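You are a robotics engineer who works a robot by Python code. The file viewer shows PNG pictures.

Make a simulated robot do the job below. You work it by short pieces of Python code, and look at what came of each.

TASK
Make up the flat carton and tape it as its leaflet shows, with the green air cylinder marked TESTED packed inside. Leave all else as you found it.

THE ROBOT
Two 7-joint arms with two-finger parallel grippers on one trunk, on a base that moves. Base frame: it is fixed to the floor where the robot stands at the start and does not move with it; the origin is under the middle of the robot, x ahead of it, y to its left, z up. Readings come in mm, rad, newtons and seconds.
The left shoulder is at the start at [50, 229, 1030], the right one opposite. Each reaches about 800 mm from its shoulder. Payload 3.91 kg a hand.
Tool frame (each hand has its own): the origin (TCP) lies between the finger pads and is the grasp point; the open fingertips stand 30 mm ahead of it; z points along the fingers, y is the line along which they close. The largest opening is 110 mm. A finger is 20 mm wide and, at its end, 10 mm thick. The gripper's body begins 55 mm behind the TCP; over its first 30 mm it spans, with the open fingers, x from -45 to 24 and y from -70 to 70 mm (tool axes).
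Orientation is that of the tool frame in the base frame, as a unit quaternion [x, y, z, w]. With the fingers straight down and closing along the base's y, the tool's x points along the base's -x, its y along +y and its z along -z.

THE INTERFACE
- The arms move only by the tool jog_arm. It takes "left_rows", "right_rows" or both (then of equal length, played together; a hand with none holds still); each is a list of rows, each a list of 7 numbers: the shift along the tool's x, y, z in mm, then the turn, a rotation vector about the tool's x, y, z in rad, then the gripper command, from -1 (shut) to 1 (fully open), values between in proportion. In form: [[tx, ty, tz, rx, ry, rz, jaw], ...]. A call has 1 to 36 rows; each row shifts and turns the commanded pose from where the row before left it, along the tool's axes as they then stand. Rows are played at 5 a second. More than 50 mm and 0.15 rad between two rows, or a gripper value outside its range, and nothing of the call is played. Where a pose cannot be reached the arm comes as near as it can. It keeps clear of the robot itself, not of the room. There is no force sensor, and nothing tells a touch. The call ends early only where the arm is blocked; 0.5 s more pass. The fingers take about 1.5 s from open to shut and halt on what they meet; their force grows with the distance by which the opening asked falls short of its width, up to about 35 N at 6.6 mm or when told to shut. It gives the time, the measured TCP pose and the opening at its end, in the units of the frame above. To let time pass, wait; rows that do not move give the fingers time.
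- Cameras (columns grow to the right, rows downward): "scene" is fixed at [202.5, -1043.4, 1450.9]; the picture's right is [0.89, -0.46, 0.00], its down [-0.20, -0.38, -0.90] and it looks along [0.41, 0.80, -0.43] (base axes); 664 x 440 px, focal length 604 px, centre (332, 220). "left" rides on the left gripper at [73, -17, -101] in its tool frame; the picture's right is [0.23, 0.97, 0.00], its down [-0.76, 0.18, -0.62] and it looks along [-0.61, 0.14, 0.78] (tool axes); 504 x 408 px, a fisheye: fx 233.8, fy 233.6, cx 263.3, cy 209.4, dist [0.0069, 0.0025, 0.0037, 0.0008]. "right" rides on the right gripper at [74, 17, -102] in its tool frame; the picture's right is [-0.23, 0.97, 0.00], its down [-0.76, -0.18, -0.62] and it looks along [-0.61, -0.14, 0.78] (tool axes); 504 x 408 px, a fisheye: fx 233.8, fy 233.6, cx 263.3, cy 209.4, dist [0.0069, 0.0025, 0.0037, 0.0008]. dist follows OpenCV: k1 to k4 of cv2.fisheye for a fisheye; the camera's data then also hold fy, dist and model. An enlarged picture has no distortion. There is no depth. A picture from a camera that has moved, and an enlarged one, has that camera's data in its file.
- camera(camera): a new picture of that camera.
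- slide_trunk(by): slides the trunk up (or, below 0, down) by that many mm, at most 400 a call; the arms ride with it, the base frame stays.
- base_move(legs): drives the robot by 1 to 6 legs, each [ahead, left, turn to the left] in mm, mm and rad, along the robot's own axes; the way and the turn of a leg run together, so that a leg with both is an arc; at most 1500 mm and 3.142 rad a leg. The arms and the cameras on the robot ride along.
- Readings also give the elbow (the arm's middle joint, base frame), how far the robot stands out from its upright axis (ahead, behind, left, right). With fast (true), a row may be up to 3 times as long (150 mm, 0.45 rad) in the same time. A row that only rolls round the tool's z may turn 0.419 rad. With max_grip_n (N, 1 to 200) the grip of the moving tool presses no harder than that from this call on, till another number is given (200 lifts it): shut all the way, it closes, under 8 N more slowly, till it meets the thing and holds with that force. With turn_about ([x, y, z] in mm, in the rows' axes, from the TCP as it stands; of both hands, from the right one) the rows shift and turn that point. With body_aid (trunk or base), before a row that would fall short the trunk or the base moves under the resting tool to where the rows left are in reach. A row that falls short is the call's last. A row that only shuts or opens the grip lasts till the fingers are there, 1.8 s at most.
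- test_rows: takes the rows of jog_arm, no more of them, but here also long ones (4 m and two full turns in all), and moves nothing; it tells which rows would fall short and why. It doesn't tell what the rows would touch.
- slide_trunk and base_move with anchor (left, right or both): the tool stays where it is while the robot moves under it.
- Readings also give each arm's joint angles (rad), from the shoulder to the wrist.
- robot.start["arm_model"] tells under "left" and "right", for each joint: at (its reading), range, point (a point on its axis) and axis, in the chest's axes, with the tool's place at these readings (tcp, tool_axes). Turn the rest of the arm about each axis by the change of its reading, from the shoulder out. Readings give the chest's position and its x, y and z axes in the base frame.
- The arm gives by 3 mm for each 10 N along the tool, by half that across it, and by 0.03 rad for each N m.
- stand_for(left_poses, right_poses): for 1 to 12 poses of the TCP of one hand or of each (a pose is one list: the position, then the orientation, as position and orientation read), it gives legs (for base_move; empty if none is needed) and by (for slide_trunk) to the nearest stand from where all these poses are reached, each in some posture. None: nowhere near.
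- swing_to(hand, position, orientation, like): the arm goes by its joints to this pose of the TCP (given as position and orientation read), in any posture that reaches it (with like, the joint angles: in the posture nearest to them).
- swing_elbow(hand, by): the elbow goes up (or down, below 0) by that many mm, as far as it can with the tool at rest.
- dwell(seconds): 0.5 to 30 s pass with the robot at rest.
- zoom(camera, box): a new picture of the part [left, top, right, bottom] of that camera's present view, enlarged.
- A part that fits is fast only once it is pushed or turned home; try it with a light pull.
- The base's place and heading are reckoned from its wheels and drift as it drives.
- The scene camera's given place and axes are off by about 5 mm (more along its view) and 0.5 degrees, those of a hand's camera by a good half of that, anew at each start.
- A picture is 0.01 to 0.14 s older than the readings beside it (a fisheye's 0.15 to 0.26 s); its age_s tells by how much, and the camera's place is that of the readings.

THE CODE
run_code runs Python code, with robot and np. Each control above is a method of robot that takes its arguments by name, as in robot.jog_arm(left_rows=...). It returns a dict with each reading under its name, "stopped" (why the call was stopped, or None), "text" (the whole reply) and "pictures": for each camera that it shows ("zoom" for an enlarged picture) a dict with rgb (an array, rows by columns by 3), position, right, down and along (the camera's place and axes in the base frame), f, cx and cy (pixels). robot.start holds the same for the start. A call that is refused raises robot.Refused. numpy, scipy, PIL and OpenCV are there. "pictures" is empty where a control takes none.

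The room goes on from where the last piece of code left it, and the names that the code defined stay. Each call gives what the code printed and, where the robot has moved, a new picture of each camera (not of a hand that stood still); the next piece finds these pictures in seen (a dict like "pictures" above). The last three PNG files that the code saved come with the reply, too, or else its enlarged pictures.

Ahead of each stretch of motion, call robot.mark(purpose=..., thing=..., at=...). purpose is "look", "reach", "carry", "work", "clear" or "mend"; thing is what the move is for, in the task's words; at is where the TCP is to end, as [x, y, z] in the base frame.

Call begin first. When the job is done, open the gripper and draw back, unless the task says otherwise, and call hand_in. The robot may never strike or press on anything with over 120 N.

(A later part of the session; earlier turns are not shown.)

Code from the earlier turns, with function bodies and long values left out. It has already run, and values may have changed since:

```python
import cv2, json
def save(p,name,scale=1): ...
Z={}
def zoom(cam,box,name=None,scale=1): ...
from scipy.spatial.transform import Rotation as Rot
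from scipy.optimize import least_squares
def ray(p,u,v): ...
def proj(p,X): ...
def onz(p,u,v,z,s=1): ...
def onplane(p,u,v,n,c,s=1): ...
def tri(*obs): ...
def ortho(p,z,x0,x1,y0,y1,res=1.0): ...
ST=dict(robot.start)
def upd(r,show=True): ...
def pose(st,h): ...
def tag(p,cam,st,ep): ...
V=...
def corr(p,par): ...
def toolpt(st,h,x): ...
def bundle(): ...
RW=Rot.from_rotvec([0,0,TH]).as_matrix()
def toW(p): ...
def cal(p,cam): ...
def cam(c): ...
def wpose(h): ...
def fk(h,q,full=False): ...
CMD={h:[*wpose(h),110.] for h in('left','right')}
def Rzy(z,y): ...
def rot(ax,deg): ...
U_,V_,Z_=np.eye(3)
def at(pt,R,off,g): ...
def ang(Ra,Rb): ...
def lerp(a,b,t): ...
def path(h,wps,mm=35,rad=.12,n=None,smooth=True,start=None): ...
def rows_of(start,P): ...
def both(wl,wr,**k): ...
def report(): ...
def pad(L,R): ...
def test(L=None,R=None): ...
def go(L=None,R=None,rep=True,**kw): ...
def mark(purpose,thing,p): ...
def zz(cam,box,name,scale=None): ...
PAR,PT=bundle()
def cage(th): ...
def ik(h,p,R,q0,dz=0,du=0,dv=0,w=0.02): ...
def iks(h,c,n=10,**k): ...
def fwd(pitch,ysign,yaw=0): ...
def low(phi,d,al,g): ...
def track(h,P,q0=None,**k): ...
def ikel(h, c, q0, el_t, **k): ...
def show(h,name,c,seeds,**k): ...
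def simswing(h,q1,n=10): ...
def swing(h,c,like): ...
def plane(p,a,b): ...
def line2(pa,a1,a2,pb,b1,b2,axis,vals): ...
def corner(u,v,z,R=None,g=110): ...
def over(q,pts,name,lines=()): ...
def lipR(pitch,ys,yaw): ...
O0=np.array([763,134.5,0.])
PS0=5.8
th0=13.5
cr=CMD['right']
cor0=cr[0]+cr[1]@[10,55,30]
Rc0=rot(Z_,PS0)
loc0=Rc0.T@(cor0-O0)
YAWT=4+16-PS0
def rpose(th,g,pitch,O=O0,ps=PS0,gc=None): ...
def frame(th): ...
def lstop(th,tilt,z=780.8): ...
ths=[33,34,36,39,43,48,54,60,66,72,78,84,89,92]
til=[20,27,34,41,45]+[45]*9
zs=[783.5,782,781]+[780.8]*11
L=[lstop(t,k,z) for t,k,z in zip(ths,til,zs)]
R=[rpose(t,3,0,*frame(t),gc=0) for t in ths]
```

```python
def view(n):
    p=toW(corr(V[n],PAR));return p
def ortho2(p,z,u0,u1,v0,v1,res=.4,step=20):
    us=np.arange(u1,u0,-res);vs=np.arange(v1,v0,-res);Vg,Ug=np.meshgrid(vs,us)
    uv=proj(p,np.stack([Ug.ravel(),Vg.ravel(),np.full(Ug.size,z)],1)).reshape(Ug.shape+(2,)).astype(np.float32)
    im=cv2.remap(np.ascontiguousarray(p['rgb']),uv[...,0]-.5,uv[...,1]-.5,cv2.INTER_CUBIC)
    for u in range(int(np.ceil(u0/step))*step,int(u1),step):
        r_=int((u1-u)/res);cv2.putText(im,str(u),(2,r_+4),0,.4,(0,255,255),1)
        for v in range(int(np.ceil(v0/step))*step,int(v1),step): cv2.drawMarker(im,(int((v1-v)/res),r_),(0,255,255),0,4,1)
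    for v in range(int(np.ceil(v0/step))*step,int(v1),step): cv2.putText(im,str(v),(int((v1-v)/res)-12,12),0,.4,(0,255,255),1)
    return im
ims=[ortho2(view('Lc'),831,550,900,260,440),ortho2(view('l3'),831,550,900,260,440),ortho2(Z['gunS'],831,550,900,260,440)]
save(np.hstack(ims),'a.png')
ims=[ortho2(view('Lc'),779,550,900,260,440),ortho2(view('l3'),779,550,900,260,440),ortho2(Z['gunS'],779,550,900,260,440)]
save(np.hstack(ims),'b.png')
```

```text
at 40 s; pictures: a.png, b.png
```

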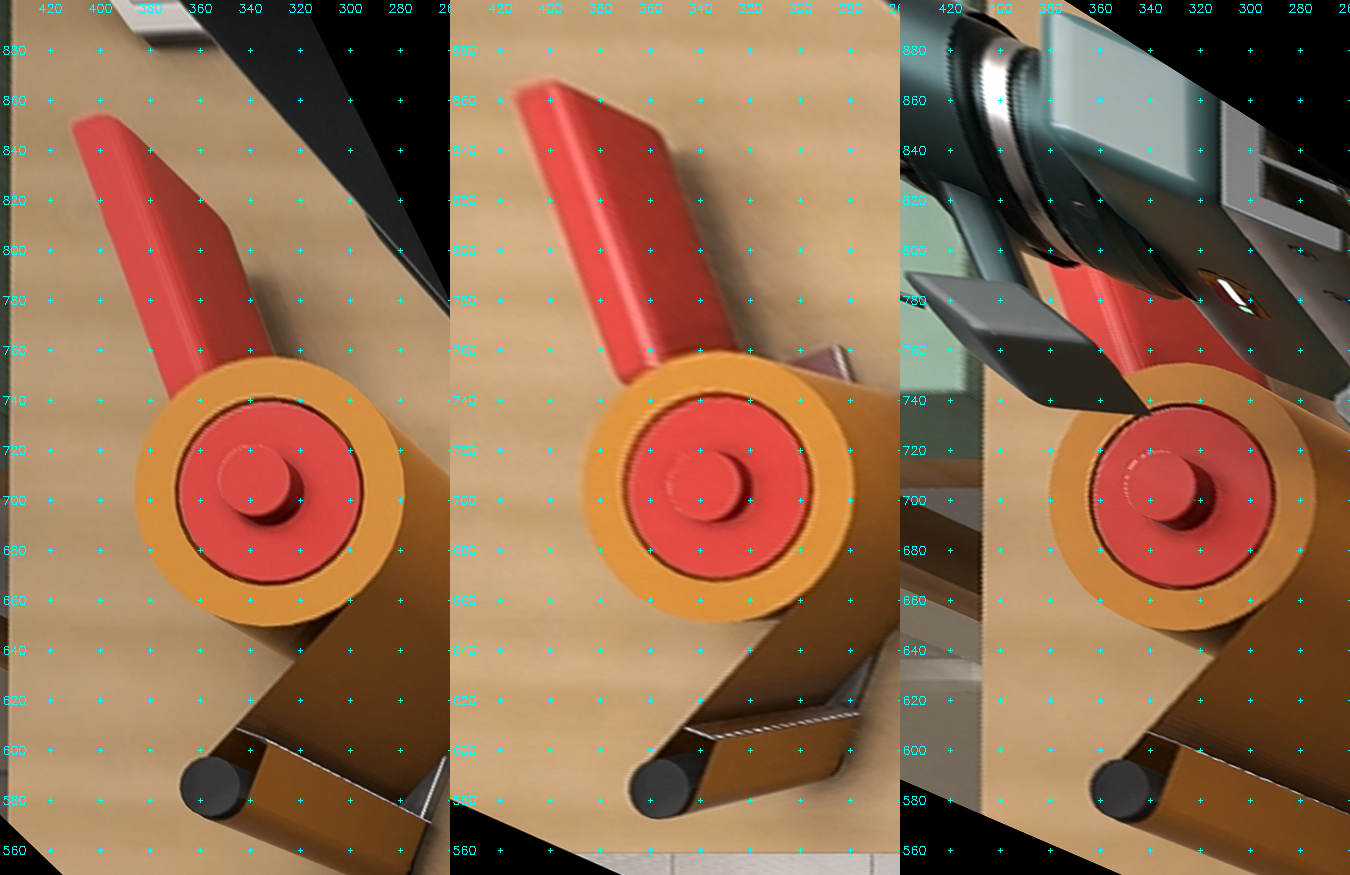

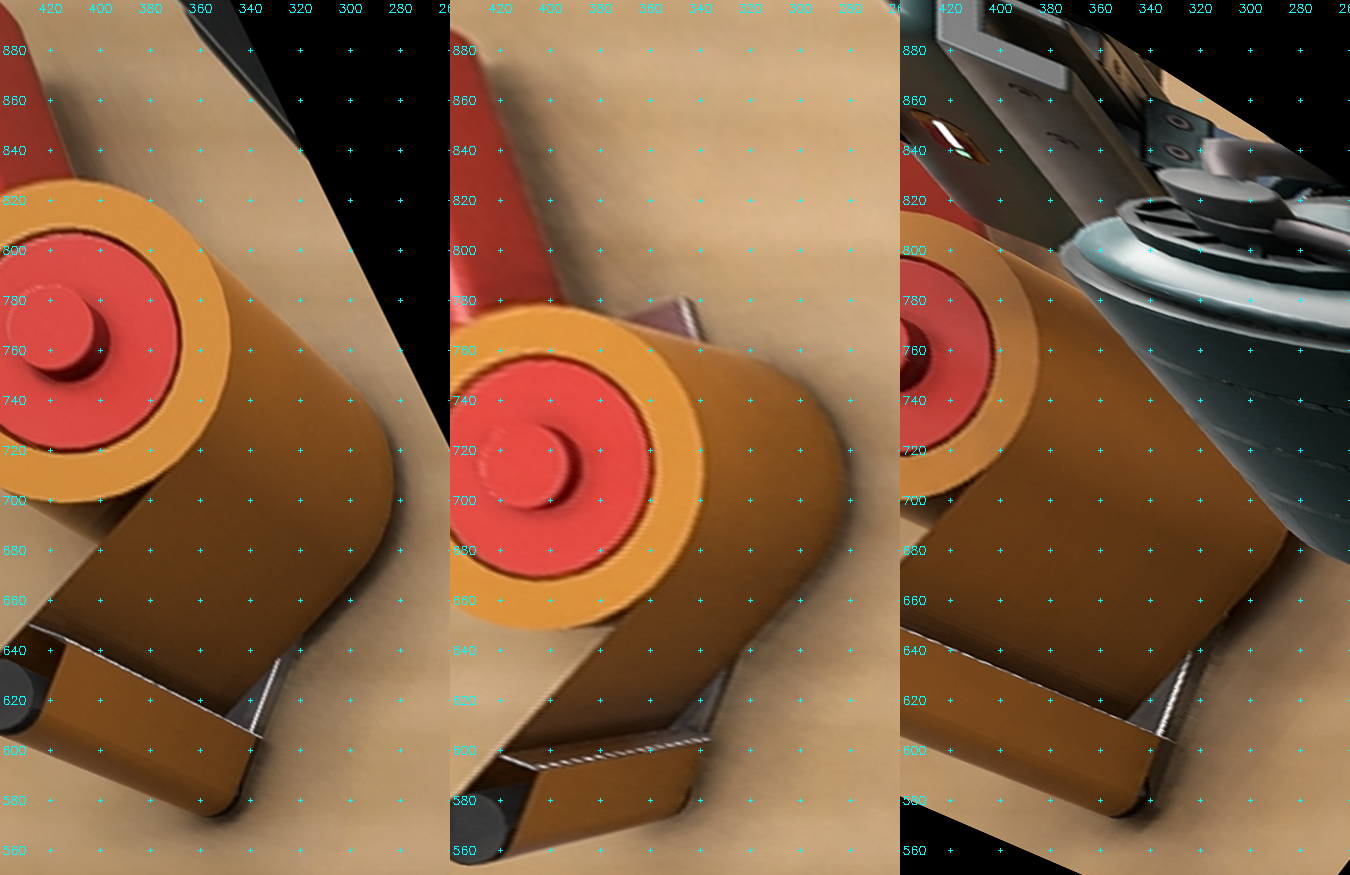

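```python
import itertools
GR=np.array([585,356,805.]);ea=np.array([np.cos(np.radians(-10.9)),np.sin(np.radians(-10.9)),0]);GF=np.stack([ea,np.cross(Z_,ea),Z_],1)
def grip(gam,camside):
    hd=rot(Z_,19)@U_;z=-Z_*np.cos(np.radians(gam))-hd*np.sin(np.radians(gam));y=rot(Z_,19)@V_*camside
    R=Rzy(z,y);return GF.T@(np.array([778,368,805.])-GR),GF.T@R
def gunpose(Cc,sig,s,z,lean,gp,lat=0):
    d=rot(Z_,sig)@U_;l=np.radians(lean);a_=Z_*np.cos(l)+d*np.sin(l);b_=d*np.cos(l)-Z_*np.sin(l);F=np.stack([a_,b_,np.cross(a_,b_)],1)
    o=np.array([Cc[0],Cc[1],z])+d*s+np.cross(Z_,d)*lat
    return [o+F@gp[0],F@gp[1],0]
def tpath(top): return [(-143,top-50,-40),(-143,top,-35),(-130,top+12,-15),(-60,top+12,5),(0,top+12,20),(130,top+12,30),(143,top,35),(143,top-70,35),(143,top-70,5)]
ch=RW.T@np.array(ST['chest position']);print(ch)
res=[]
for sig,d,l,dz,gam in itertools.product((0,20,35,50),(400,450,500,550),(-60,0,60,120),(0,100,200),(0,20)):
    gp=grip(gam,1);Cc=ch[:2]+[d,l];sh=ch+[50,229,dz];shr=ch+[50,-229,dz];m=1e9
    for top in(976,886):
        for s_,z,le in tpath(top):
            p,R,_=gunpose(Cc,sig,s_,z,le,gp);w=p-190*R[:,2];D=np.linalg.norm(w-sh)
            m=min(m,D-230,585-D)
            for x in(w,p,p-95*R[:,2]): m=min(m,max(x[0]-ch[0]-130-70,abs(x[1]-ch[1])-330))
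        nr=rot(Z_,sig)@(-V_);w=np.r_[Cc,top]+nr*(70+220*.45)+[0,0,196]
        m=min(m,585-np.linalg.norm(w-shr))
    res.append((round(m),sig,d,l,dz,gam))
res.sort(reverse=True)
for sg in(0,20,35,50): print([r for r in res if r[1]==sg][:5])
```

```text
[ 142.821  -24.51  1030.3  ]
[(-70, 0, 400, -60, 0, 0), (-81, 0, 400, 120, 0, 0), (-87, 0, 400, 120, 100, 0), (-89, 0, 400, -60, 100, 0), (-97, 0, 400, 0, 100, 0)]
[(-29, 20, 450, -60, 0, 0), (-51, 20, 450, -60, 100, 0), (-52, 20, 450, 0, 0, 0), (-53, 20, 450, 0, 100, 0), (-78, 20, 400, 0, 200, 0)]
[(-1, 35, 500, -60, 0, 0), (-8, 35, 500, 0, 0, 0), (-20, 35, 500, 60, 0, 0), (-24, 35, 500, -60, 100, 0), (-31, 35, 500, 0, 100, 0)]
[(0, 50, 500, -60, 100, 20), (0, 50, 500, -60, 100, 0), (-9, 50, 500, 0, 100, 20), (-9, 50, 500, 0, 100, 0), (-15, 50, 500, -60, 0, 20)]
at 40 s; pictures: none, as the robot has not moved
```

```python
c=CMD['right']
R=[[c[0]+[0,0,0],c[1],14],[c[0]+[0,0,0],c[1],30],[c[0]-12*c[1][:,2],c[1],34],[c[0]-34*c[1][:,2],c[1],34],[c[0]-55*c[1][:,2],c[1],34]]
mark('clear','carton',R[-1])
go(None,R)
s=zz('scene',[215,110,425,300],'s')
```

```text
left [758.4 137.  807.7] err [ 0.4  0.4 -1.4] rot [ 0.001 -0.002 -0.001] gap 70.0 q [ 1.29  0.5  -1.25  0.82 -1.1   1.34 -1.4 ] elb [464. 336. 963.]
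right [571.7  72.9 963. ] err [-0.2  1.6  0.6] rot [ 0.001 -0.005 -0.003] gap 34.0 q [ 0.92  0.04 -1.35  2.06 -0.55 -1.58 -0.43] elb [ 443. -246.  845.]
at 42 s; pictures: scene, right, s.png
```

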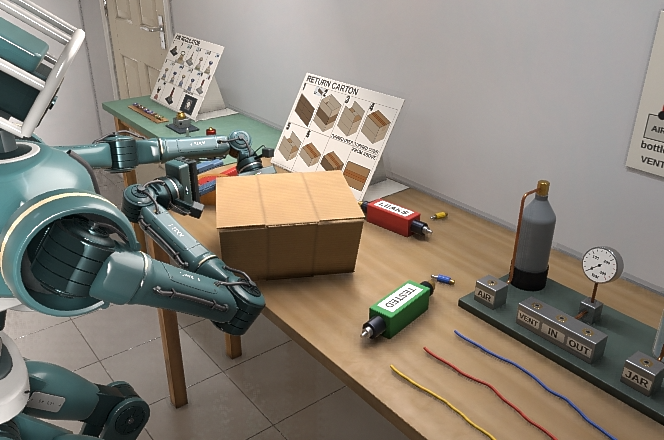

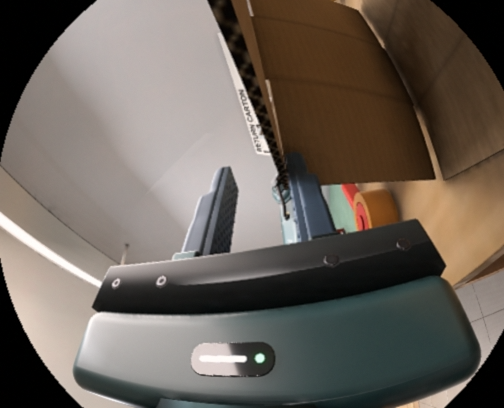

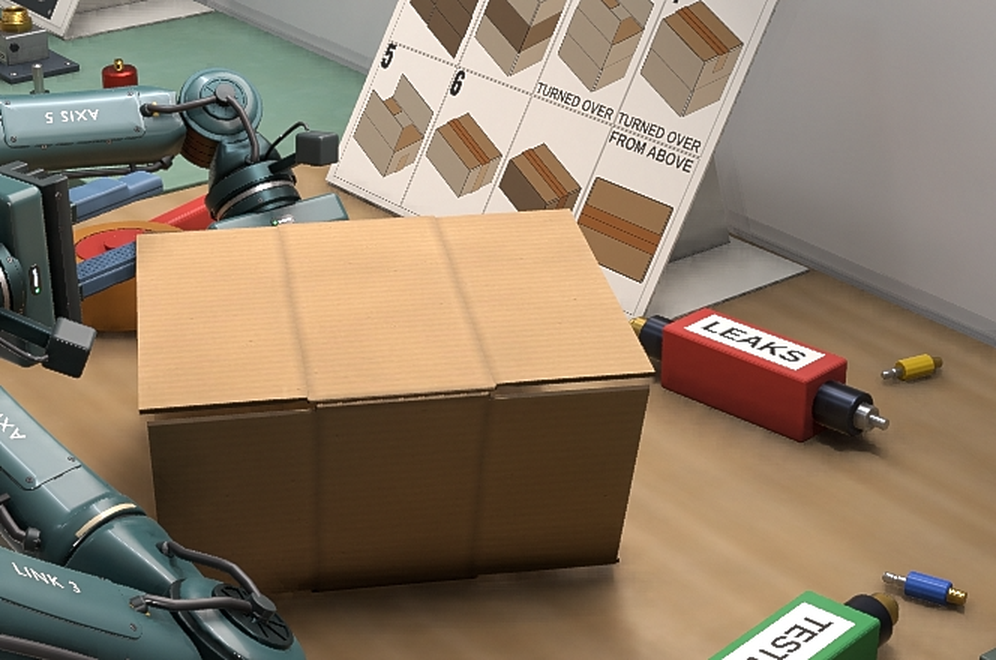

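```python
a=zz('right',[210,0,470,260],'a');l=zz('left',[20,0,490,300],'l');s=zz('scene',[195,150,385,300],'s')
```

```text
at 42 s; pictures: a.png, l.png, s.png
```

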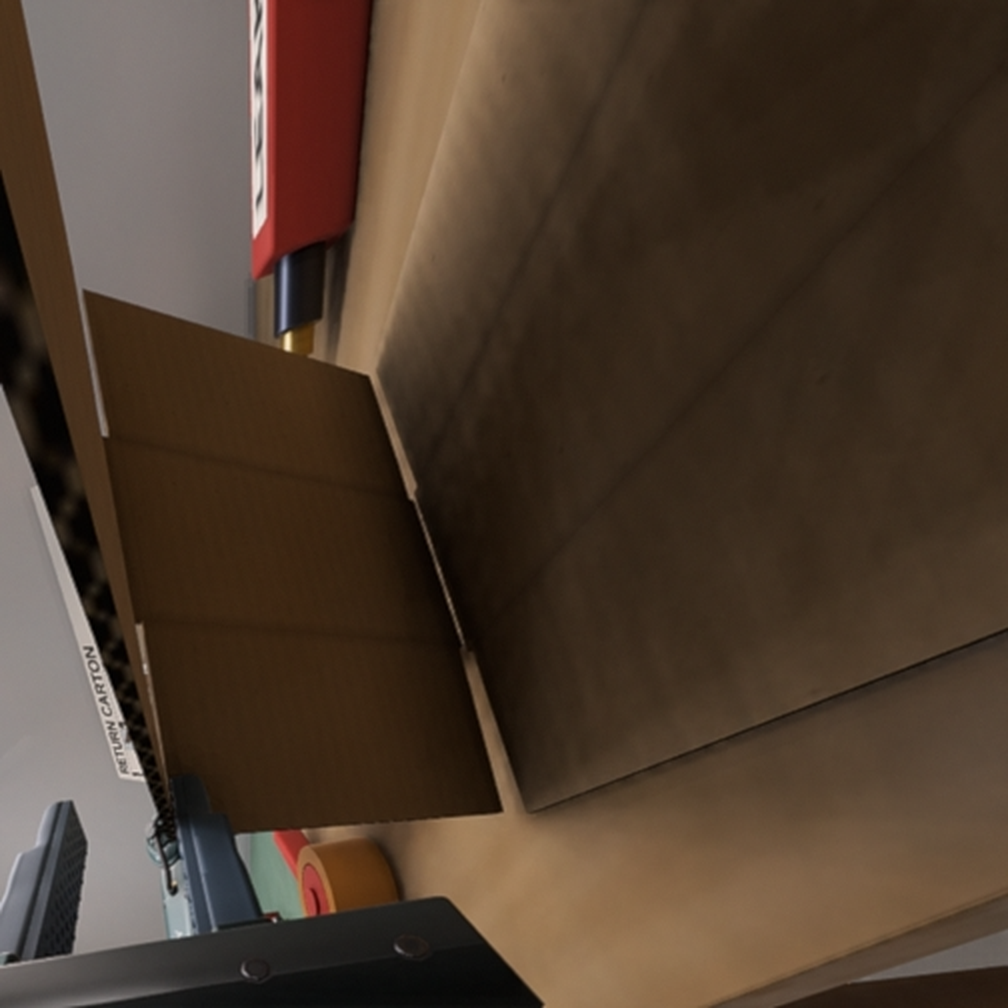

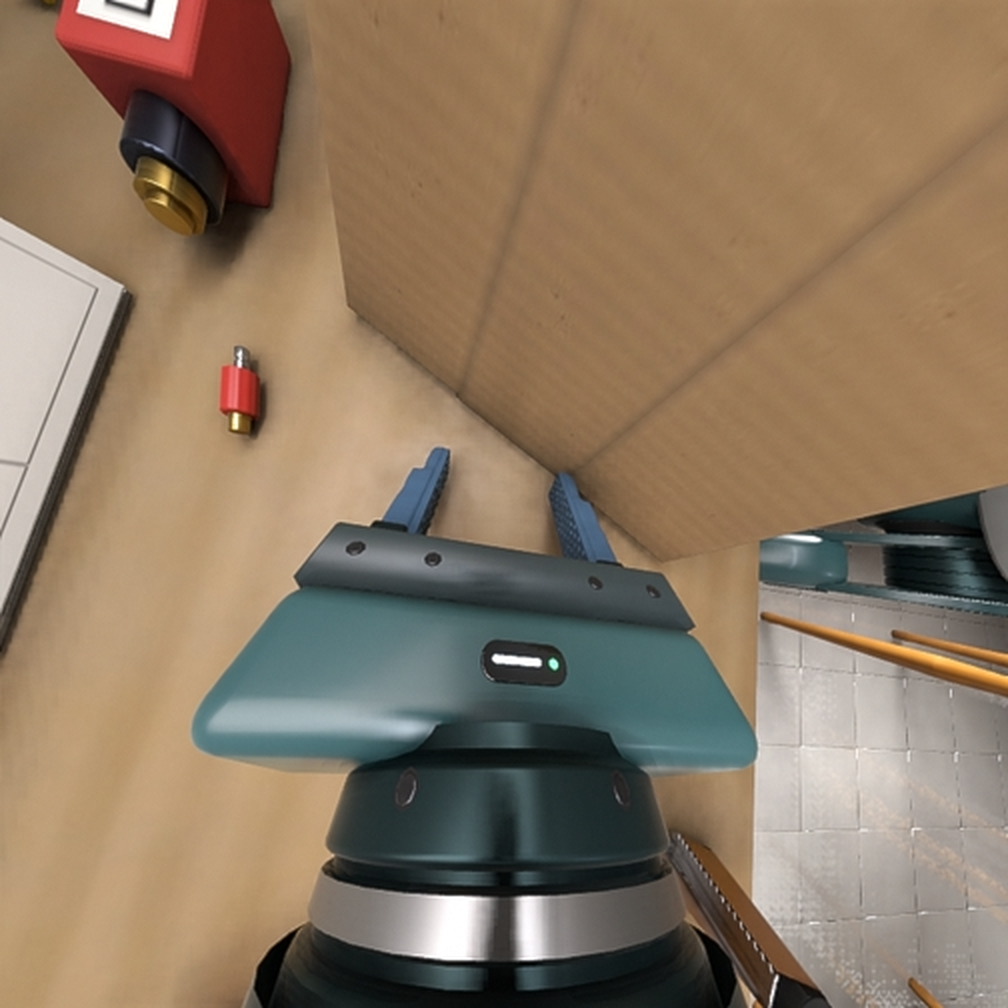

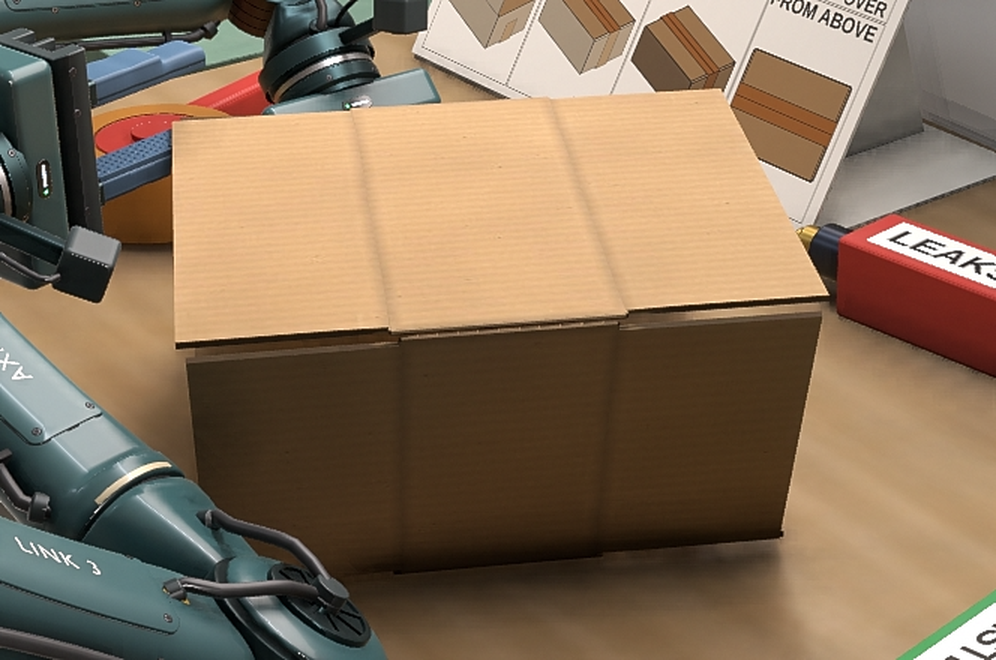

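```python
LL,WW,HH,FL_=261.,180.5,101.,90.5
def tube(par):
    # par: position(3), rotvec(3), theta ; frame x: A->B, y: tube axis, z: inward normal of AB ; origin mid of hinge A
    R=Rot.from_rotvec(par[3:6]).as_matrix();t=par[6];e=np.array([np.cos(t),0,np.sin(t)])
    K=dict(A=np.zeros(3),B=np.array([LL,0,0]),C=np.array([LL,0,0])+WW*e,D=WW*e)
    def pt(k,panel,y,out=0,inset=0):
        o=panel.replace(k,'');d=K[o]-K[k];d=d/np.linalg.norm(d)
        n={'AB':-Z_,'CD':Z_,'BC':np.array([np.sin(t),0,-np.cos(t)]),'AD':-np.array([np.sin(t),0,-np.cos(t)])}[''.join(sorted(panel))]
        return par[:3]+R@(K[k]+d*inset+n*out+V_*y)
    return pt
SD=np.zeros(4)
def sdrift(q,d):
    q=dict(q);Rz=rot(Z_,d[2]);c0=np.array([720,0,0.]);q['position']=Rz@(q['position']-c0)+c0+[d[0],d[1],d[3]]
    for k in('right','down','along'): q[k]=Rz@q[k]
    return q
def fit(obs,x0,fixed=(),extra=None,drift=True,sd=1.):
    def res(x):
        pt=tube(x[:7]);out=[(x[7:11]-SD)/np.array([5,5,.4,1.])/sd]
        for q,u,v,spec in obs:
            qq=sdrift(q,x[7:11]) if q['cam']=='scene' else q
            o,d=ray(qq,u,v);X=pt(*spec) if isinstance(spec,tuple) else spec;out.append(np.cross(d,X-o)/1.5)
        if extra: out.append(extra(x))
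        return np.concatenate(out)
    s_=least_squares(res,np.r_[x0,SD],loss='soft_l1');print('rms',np.sqrt(np.mean(s_.fun**2)).round(2),'theta',np.degrees(s_.x[6]).round(1),'drift',s_.x[7:].round(1))
    print(np.round([np.linalg.norm(s_.fun[4+3*i:7+3*i])*1.5 for i in range(len(obs))],1))
    return s_.x
def wt(h,x): p,R=wpose(h);return p+R@np.array(x,float)
E_=141;Es=138
obs=[(l,347,303,('A','AD',Es,3,3)),(l,456,395,('A','AD',49,3,0)),(l,665,560,('A','AD',-Es,3,3)),
(a,466,648,('A','AB',-50,0,0)),(a,416,496,('A','AB',50,0,0)),(a,531,810,('A','AB',-E_,0,3)),(a,378,372,('A','AB',E_,0,3)),(a,84,291,('D','AD',Es,0,3)),(a,138,623,('D','AD',-49,0,0)),(a,104,436,('D','AD',49,0,0)),
(s,172,122,('D','CD',-E_,3,3)),(s,176,343,('C','CD',-E_,3,3)),(s,828,295,('C','CD',E_,3,3)),(s,722,90,('D','CD',E_,3,3)),(s,602,552,('B','BC',49,3,0)),(s,396,572,('B','BC',-49,3,0)),(s,390,330,('C','CD',-51,3,0)),(s,627,315,('C','CD',51,3,0)),(s,352,108,('D','CD',-51,3,0)),(s,548,97,('D','CD',51,3,0))]
x0=np.r_[760,100,783,Rot.from_matrix(rot(Z_,-115)).as_rotvec(),1.3]
X=fit(obs,x0);pt=tube(X[:7]);Rm=Rot.from_rotvec(X[3:6]).as_matrix();print(X[:3],'A->B',Rm[:,0],'axis',Rm[:,1])
for k,pn in(('A','AB'),('B','AB'),('C','CD'),('D','CD')): print(k,pt(k,pn,-141).round(0),pt(k,pn,141).round(0))
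print('right lower tip',wt('right',[10,17,30]),wt('right',[-10,17,30]))
```

```text
rms 0.61 theta 64.2 drift [0.6 6.9 0.2 1.9]
[1.1 1.7 1.  1.  0.9 1.1 2.5 1.4 1.6 2.4 0.2 0.9 1.2 1.8 2.  1.6 0.3 1.5 0.7 0.9]
[753.125  89.604 784.587] A->B [-0.466 -0.885  0.009] axis [ 0.885 -0.466  0.003]
A [628. 155. 784.] [878.  24. 785.]
B [507. -76. 787.] [ 756. -207.  788.]
C [ 470. -143.  950.] [ 720. -275.  951.]
D [592.  87. 947.] [841. -44. 948.]
right lower tip [603.273  70.485 946.154] [598.418  89.887 946.152]
at 42 s; pictures: none, as the robot has not moved
```

```python
SD=X[7:11].copy()
ax=Rm[:,1]*[1,1,0];ax/=np.linalg.norm(ax);eb=np.cross(ax,Z_)  # eb: A->B
Dc=pt('D','CD',-141)
def flp(al,dep,z,yawrel,g): 
    R=rot(Z_,np.degrees(np.arctan2(ax[1],ax[0]))+yawrel)@Rzy([1,0,0],[0,0,-1]);p=Dc+eb*al+ax*dep;p[2]=z
    return at(p,R,[0,0,30],g)
W=[flp(8,8,955,38,44),flp(25,8,947,28,50),flp(50,12,946,22,50)]
R=path('right',W,mm=15,rad=.08);track('right',R);test(None,R)
mark('mend','carton',W[-1])
go(None,R)
a=zz('right',[150,0,470,260],'a');s=zz('scene',[195,150,385,300],'s')
```

```text
track err 0.0 min margin 0.07 [ 0.86 -0.08 -1.42  1.99 -0.79 -1.94 -0.46] elbow [ 429. -210.  833.]
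every row is in reach
left [758.6 137.  807.7] err [ 0.6  0.3 -1.4] rot [-0.003 -0.    -0.001] gap 70.0 q [ 1.29  0.5  -1.25  0.82 -1.1   1.34 -1.4 ] elb [463. 335. 957.]
right [549.9  40.1 945.1] err [ 0.5 -0.6 -0.9] rot [-0.002  0.002  0.002] gap 49.9 q [ 0.75 -0.09 -1.36  2.   -0.88 -1.85 -0.54] elb [ 407. -204.  813.]
at 44 s; pictures: scene, right, a.png, s.png
```

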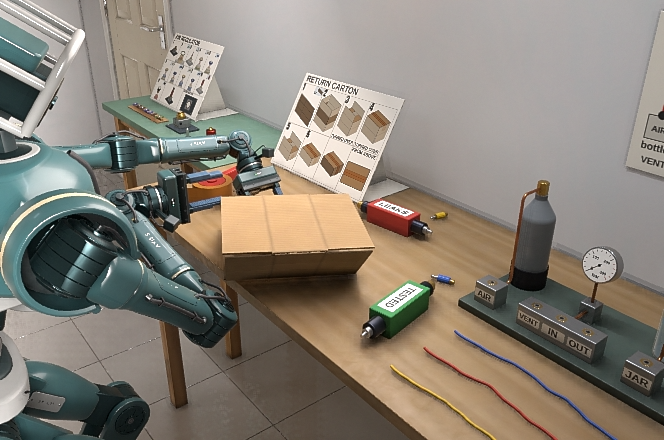

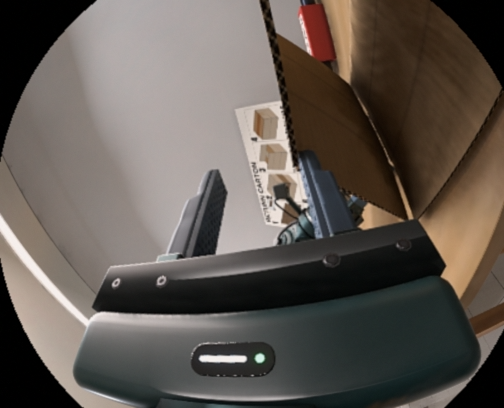

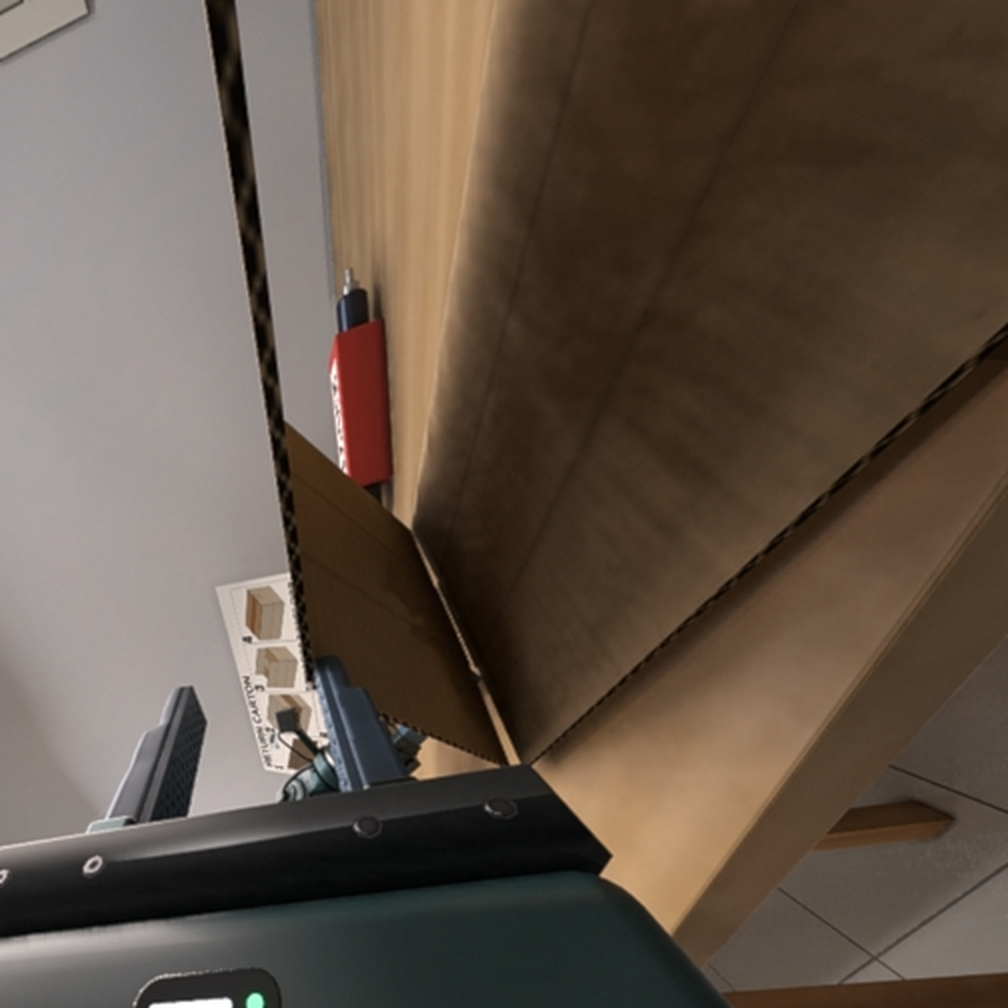

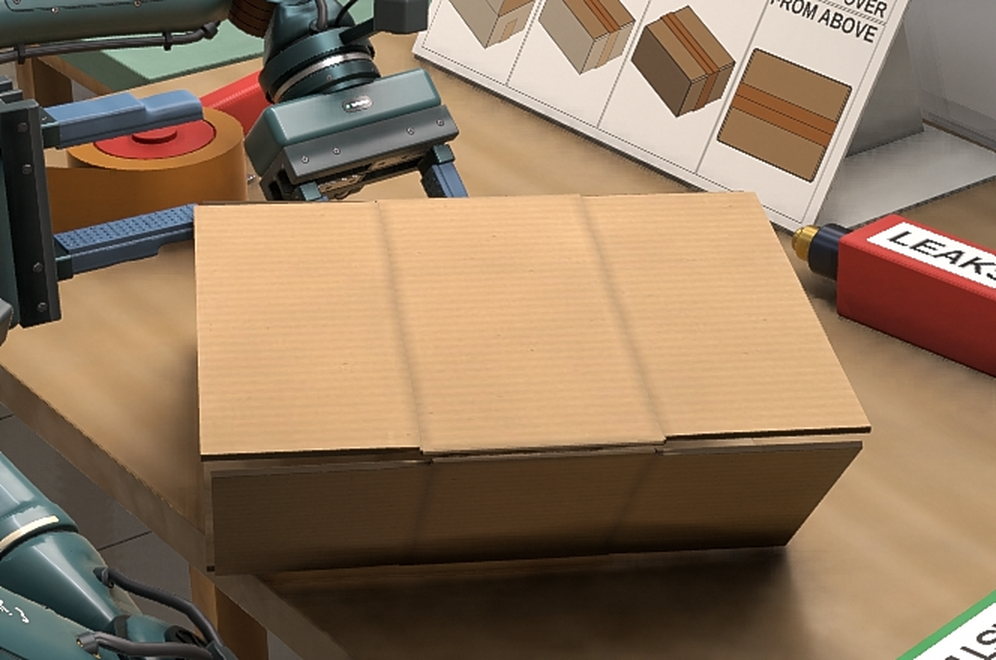

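```python
l=zz('left',[20,0,490,300],'l')
obs=[(a,478,676,('A','AB',-50,0,0)),(a,439,586,('A','AB',50,0,0)),(a,413,528,('A','AB',E_,0,3)),(a,288,422,('D','AD',Es,0,3)),(a,313,688,('D','CD',-E_,1.5,3)),
(s,194,206,('D','CD',-E_,3,3)),(s,202,456,('C','CD',-E_,3,3)),(s,871,427,('C','CD',E_,3,3)),(s,755,192,('D','CD',E_,3,3)),(s,607,554,('B','BC',49,3,0)),(s,415,564,('B','BC',-49,3,0)),(s,422,451,('C','CD',-51,3,0)),(s,665,439,('C','CD',51,3,0)),(s,376,200,('D','CD',-51,3,0)),(s,580,195,('D','CD',51,3,0)),(s,209,571,('B','AB',-E_,3,3))]
X=fit(obs,X[:7],sd=.5);pt=tube(X[:7]);Rm=Rot.from_rotvec(X[3:6]).as_matrix();print(X[:3],'A->B',Rm[:,0],'axis',Rm[:,1])
for k,pn in(('A','AB'),('B','AB'),('C','CD'),('D','CD')): print(k,pt(k,pn,-141).round(0),pt(k,pn,141).round(0))
print('right lower tip',wt('right',[10,25,30]),wt('right',[-10,25,30]))
b=zz('right',[270,125,340,195],'b')
```

```text
rms 1.11 theta 44.8 drift [-0.3  6.   0.2  1.8]
[3.9 3.5 3.9 8.  1.4 1.3 0.3 0.4 0.1 0.9 5.4 0.8 0.2 1.2 0.2 0.7]
[757.08   89.924 786.268] A->B [-0.469 -0.883  0.005] axis [ 0.882 -0.469 -0.041]
A [633. 156. 792.] [881.  24. 781.]
B [510. -74. 793.] [ 759. -207.  782.]
C [ 455. -190.  921.] [ 704. -322.  909.]
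D [577.  41. 920.] [826. -91. 908.]
right lower tip [578.704  27.108 920.057] [580.68   47.01  920.019]
at 44 s; pictures: l.png, b.png
```

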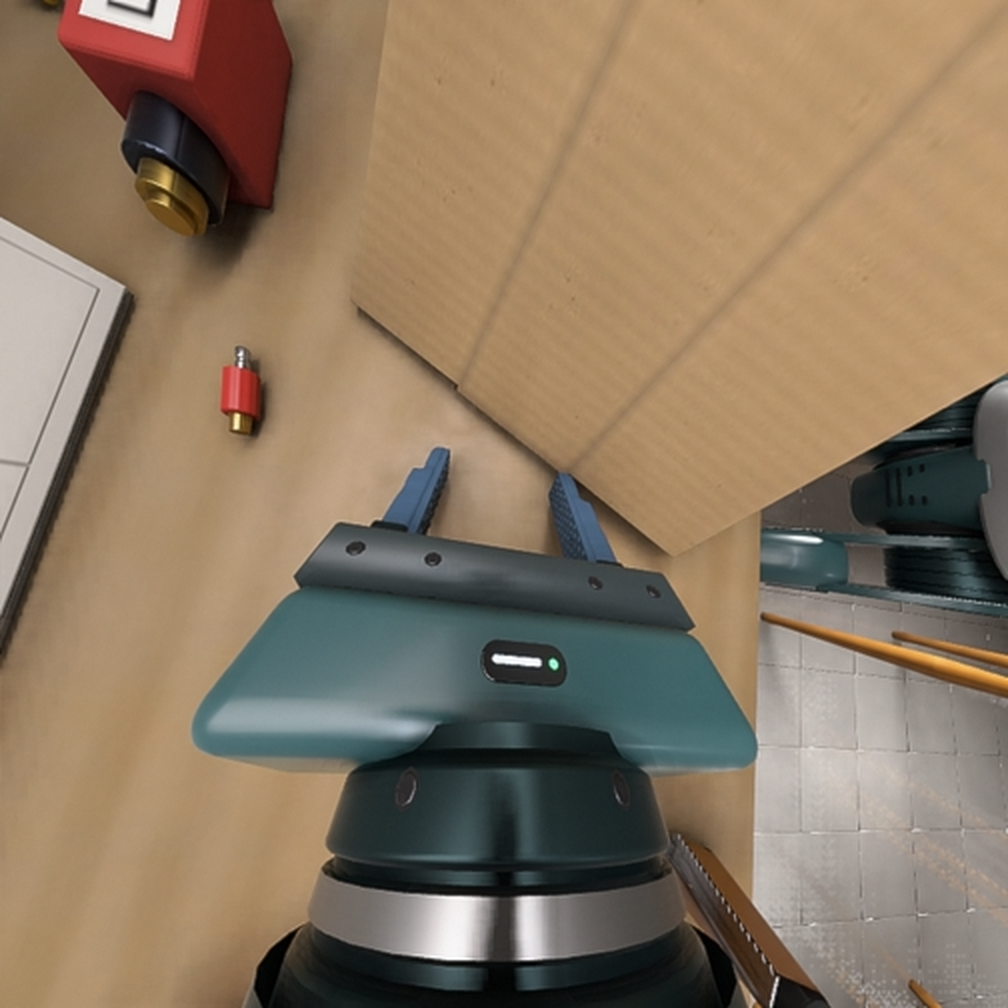

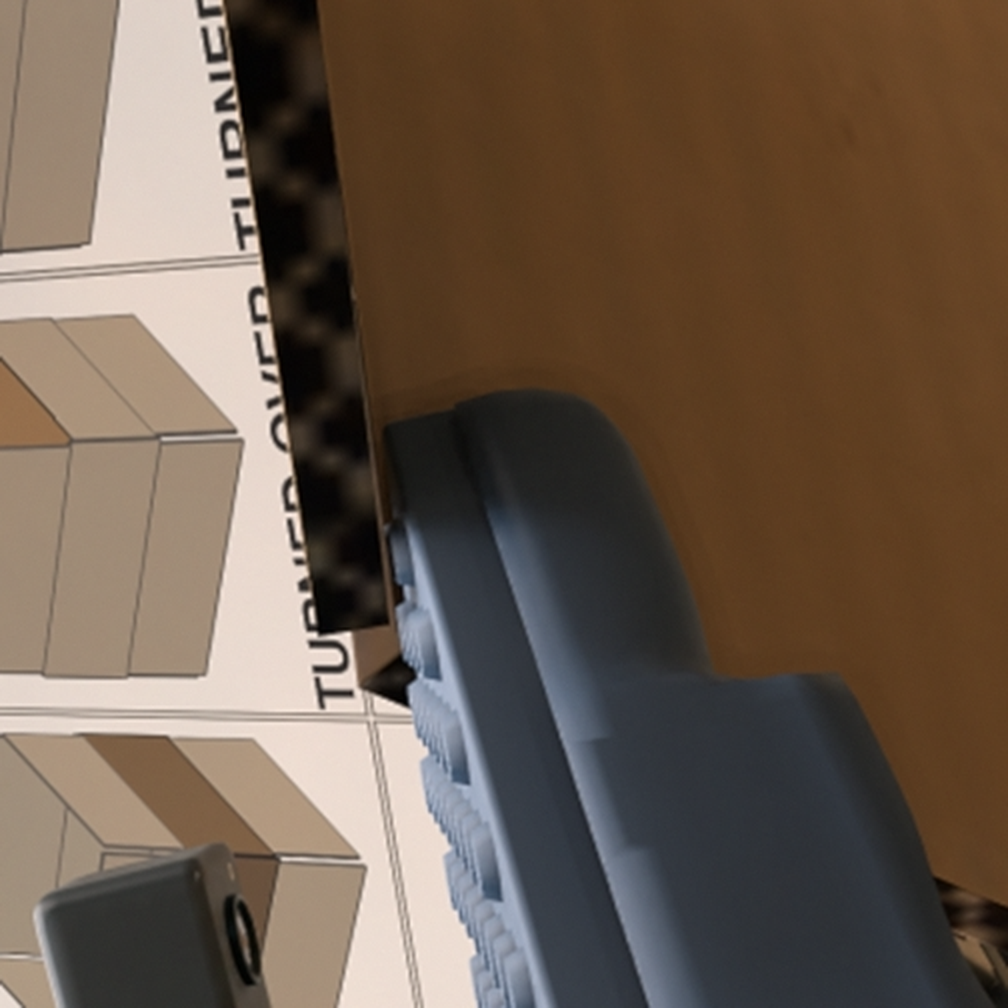

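```python
c=CMD['right']
def keep(c,g,gc=None):  # same lower pad, other gap
    return [c[0]+c[1][:,1]*(c[2]-g)/2,c[1],g if gc is None else gc]
R=[keep(c,36),keep(c,22),keep(c,10),keep(c,3,0),keep(c,3,0)]
pc=keep(c,3,0);Dn=np.array([577,41,920.]);Dt=np.array([614,-28,914.])
def mv(t): Rz=rot(Z_,28*t);return [Dn+(Dt-Dn)*t+Rz@(pc[0]-Dn),Rz@pc[1],0]
R+=[mv(t) for t in(.06,.16,.3,.45,.6,.75,.88,.96,1)]
test(None,R)
mark('mend','carton',R[-1])
go(None,R)
s=zz('scene',[215,150,425,310],'s')
```

```text
every row is in reach
left [758.6 137.  807.7] err [ 0.6  0.3 -1.4] rot [-0.003  0.    -0.   ] gap 70.0 q [ 1.29  0.5  -1.25  0.82 -1.1   1.34 -1.4 ] elb [464. 336. 961.]
right [588.  -40.1 915.8] err [-1.8  1.1 -0.7] rot [0.    0.005 0.   ] gap 2.7 q [ 0.62  0.51 -1.11  2.3  -0.48 -1.1  -0.47] elb [ 363. -387.  809.]
at 47 s; pictures: scene, right, s.png
```

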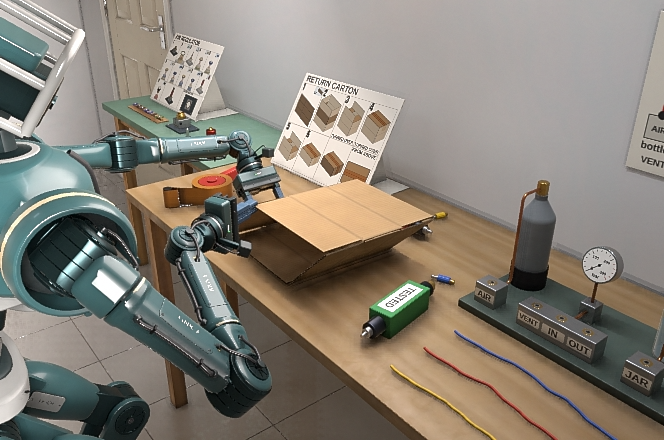

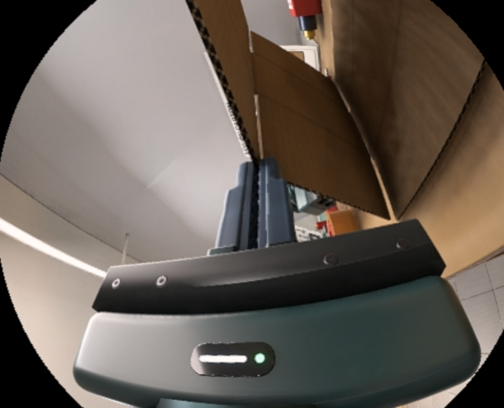

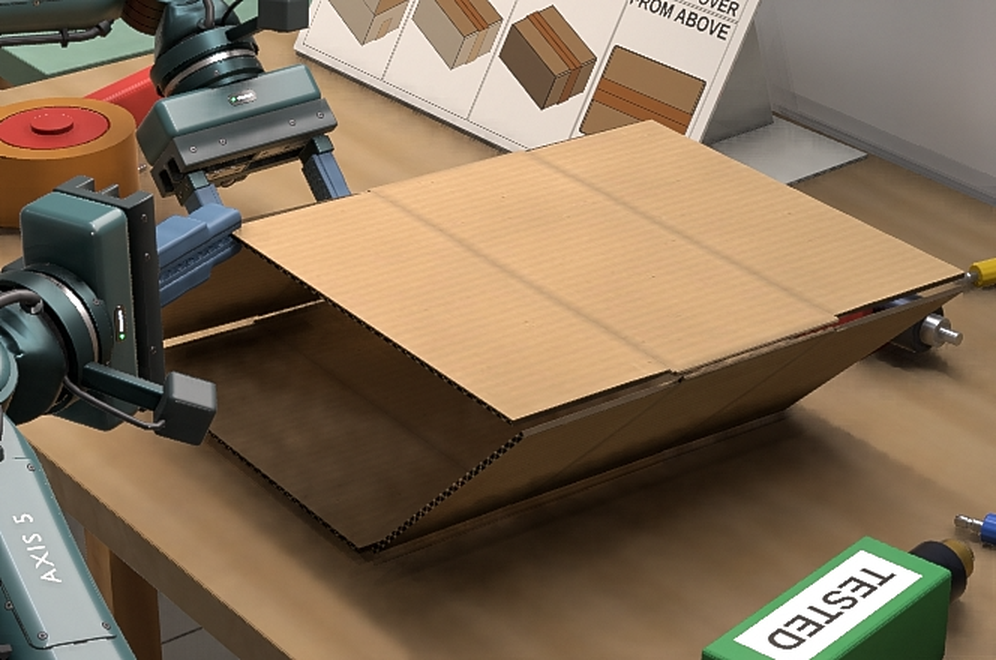

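```python
c=CMD['right']
def dn(th,g=0,dv=0,dz=0): return [c[0]+[0,-180*(np.cos(np.radians(th))-np.cos(np.radians(43)))+dv,783+180*np.sin(np.radians(th))-914+dz],c[1],g]
R=[dn(43),dn(38),dn(32),dn(27),dn(27,25),dn(27,50,-8),dn(27,70,-20)]
mark('mend','carton',R[-1])
go(None,R)
s=zz('scene',[215,150,455,330],'s');a=zz('right',[200,0,470,260],'a')
```

```text
left [758.6 137.1 807.7] err [ 0.6  0.4 -1.4] rot [-0.003  0.    -0.   ] gap 70.0 q [ 1.29  0.5  -1.25  0.82 -1.1   1.34 -1.4 ] elb [465. 340. 960.]
right [589.7 -90.4 866.7] err [-0.1 -0.4 -0.5] rot [0.    0.    0.002] gap 70.4 q [ 0.49  0.7  -1.09  2.28 -0.63 -0.92 -0.28] elb [ 320. -443.  818.]
at 49 s; pictures: scene, right, s.png, a.png
```

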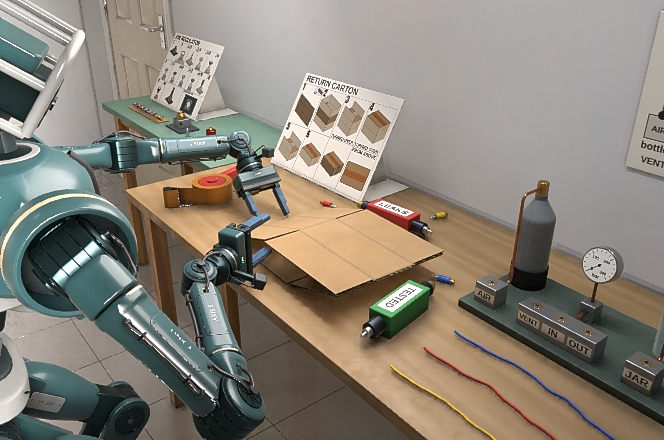

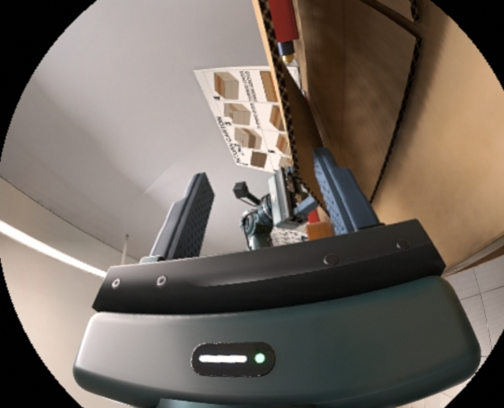

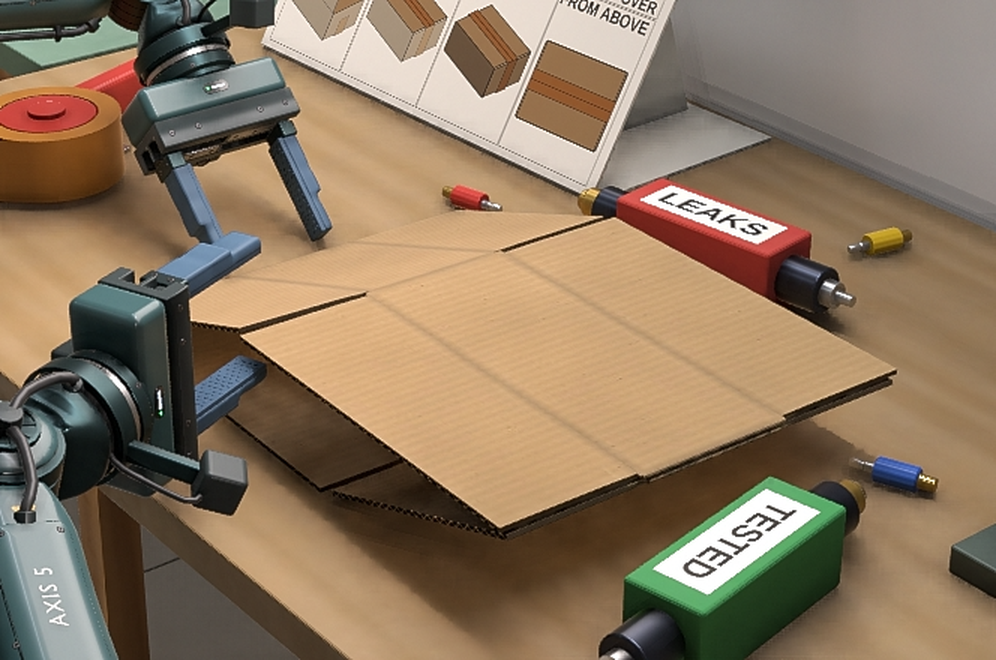

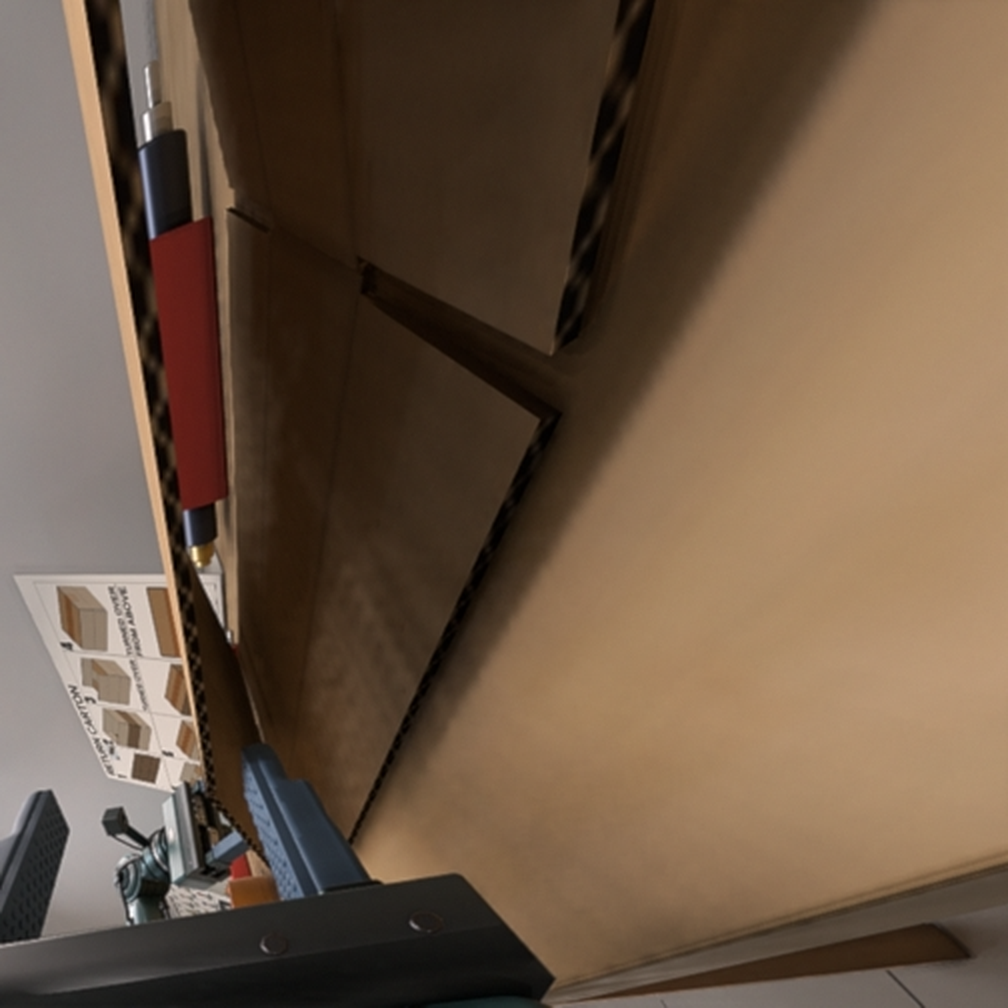

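```python
obs=[(a,541,419,('B','AB',-E_,0,3)),(a,362,285,('B','AB',-51,0,3)),(a,229,208,('B','AB',E_,0,3)),(a,210,795,('D','CD',-E_,1.5,3)),
(s,241,336,('D','CD',-E_,3,3)),(s,502,528,('C','CD',-E_,3,3)),(s,897,370,('C','CD',E_,3,3)),(s,615,217,('D','CD',E_,3,3)),(s,640,478,('C','CD',-51,3,0)),(s,786,420,('C','CD',51,3,0)),(s,366,294,('D','CD',-51,3,0)),(s,503,251,('D','CD',51,3,0)),(s,320,488,('B','AB',-E_,0,3))]
x0=np.r_[755,98,783,Rot.from_matrix(rot(Z_,-90)).as_rotvec(),.35]
X=fit(obs,x0,sd=.5);pt=tube(X[:7]);Rm=Rot.from_rotvec(X[3:6]).as_matrix();print(X[:3],'A->B',Rm[:,0],'axis',Rm[:,1])
for k,pn in(('A','AB'),('B','AB'),('C','CD'),('D','CD')): print(k,pt(k,pn,-141).round(0),pt(k,pn,141).round(0))
```

```text
rms 0.43 theta 19.2 drift [-0.5  4.1  0.2  1.9]
[0.6 1.4 0.5 0.3 1.  1.8 1.8 0.8 1.1 0.5 0.4 0.8 0.9]
[759.164  95.087 784.182] A->B [-0.031 -0.999  0.007] axis [ 1.    -0.031 -0.003]
A [618. 100. 785.] [900.  91. 784.]
B [ 610. -161.  786.] [ 892. -170.  786.]
C [ 605. -331.  847.] [ 887. -340.  846.]
D [613. -70. 845.] [895. -79. 844.]
at 49 s; pictures: none, as the robot has not moved
```

```python
print('table edge',onz(a,555,978,780),onz(a,1008,848,780))
YA=-1.8
ax=rot(Z_,YA)@U_;eb=np.cross(ax,Z_);Dc=np.array([613,-70,846.5])
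W1=[flp(70,14,858,18,56),flp(130,25,850,15,36),flp(130,40,847,15,30)]
Rp=path('right',W1,mm=30)
pin=flp(130,40,847,15,0)
q=track('right',Rp)
def stand(phi,p): return [np.array(p,float),rot(V_,phi)@rot(Z_,-YA*phi/90)@pin[1],0]
p0=pin[0]+[0,0,130];print(pin[0])
W2=[stand(20,[630,-175,1005]),stand(45,[650,-130,1075]),stand(70,[675,-80,1095]),stand(90,[690,-40,1090])]
Rs=path('right',W2,start=[p0,pin[1],0],mm=40,rad=.12);print(len(Rs))
q2=track('right',Rs,q0=q,dz=130)
q3=track('right',[stand(90,[690,-40,1090])],q0=q2,dz=130)
show('right','open',stand(90,[780,-30,1052]),[q3],dz=130,du=80)
```

```text
table edge [536.143 -84.221 780.   ] [ 535.073 -145.906  780.   ]
track err 0.0 min margin 0.21 [ 0.37  0.98 -0.94  2.23 -0.73 -0.81  0.01] elbow [ 270. -503.  862.]
[ 619.689 -208.043  847.   ]
14
track err 0.0 min margin 0.12 [ 1.44  0.12 -0.89  1.13  1.3  -1.89 -0.65] elbow [ 501. -274. 1131.]
track err 0.0 min margin 0.12 [ 1.44  0.12 -0.89  1.13  1.3  -1.89 -0.65] elbow [ 501. -274. 1131.]
right open e 0.00 [ 1.35  0.06 -0.83  1.09  1.17 -1.87 -0.71] elbow [ 578. -259. 1104.]
at 49 s; pictures: none, as the robot has not moved
```

```python
W1=[flp(80,12,857,20,50),flp(160,22,851,20,30),flp(190,30,849,20,22)]
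Rp=path('right',W1,mm=30)
pin=flp(190,33,850,20,0)
Rp+=[flp(190,33,850,20,12),pin,pin]
test(None,Rp)
mark('reach','upper flap of the carton',pin)
go(None,Rp)
s=zz('scene',[215,150,455,330],'s')
```

```text
every row is in reach
left [758.6 137.1 807.7] err [ 0.6  0.4 -1.4] rot [-0.003  0.    -0.   ] gap 70.0 q [ 1.29  0.5  -1.25  0.82 -1.1   1.34 -1.4 ] elb [463. 336. 962.]
right [ 611.8 -271.5  848.4] err [ 0.3 -1.2 -1.6] rot [-0.001 -0.001  0.002] gap 2.5 q [ 0.23  1.24 -0.79  2.21 -0.92 -0.59  0.39] elb [ 230. -545.  922.]
at 52 s; pictures: scene, right, s.png
```

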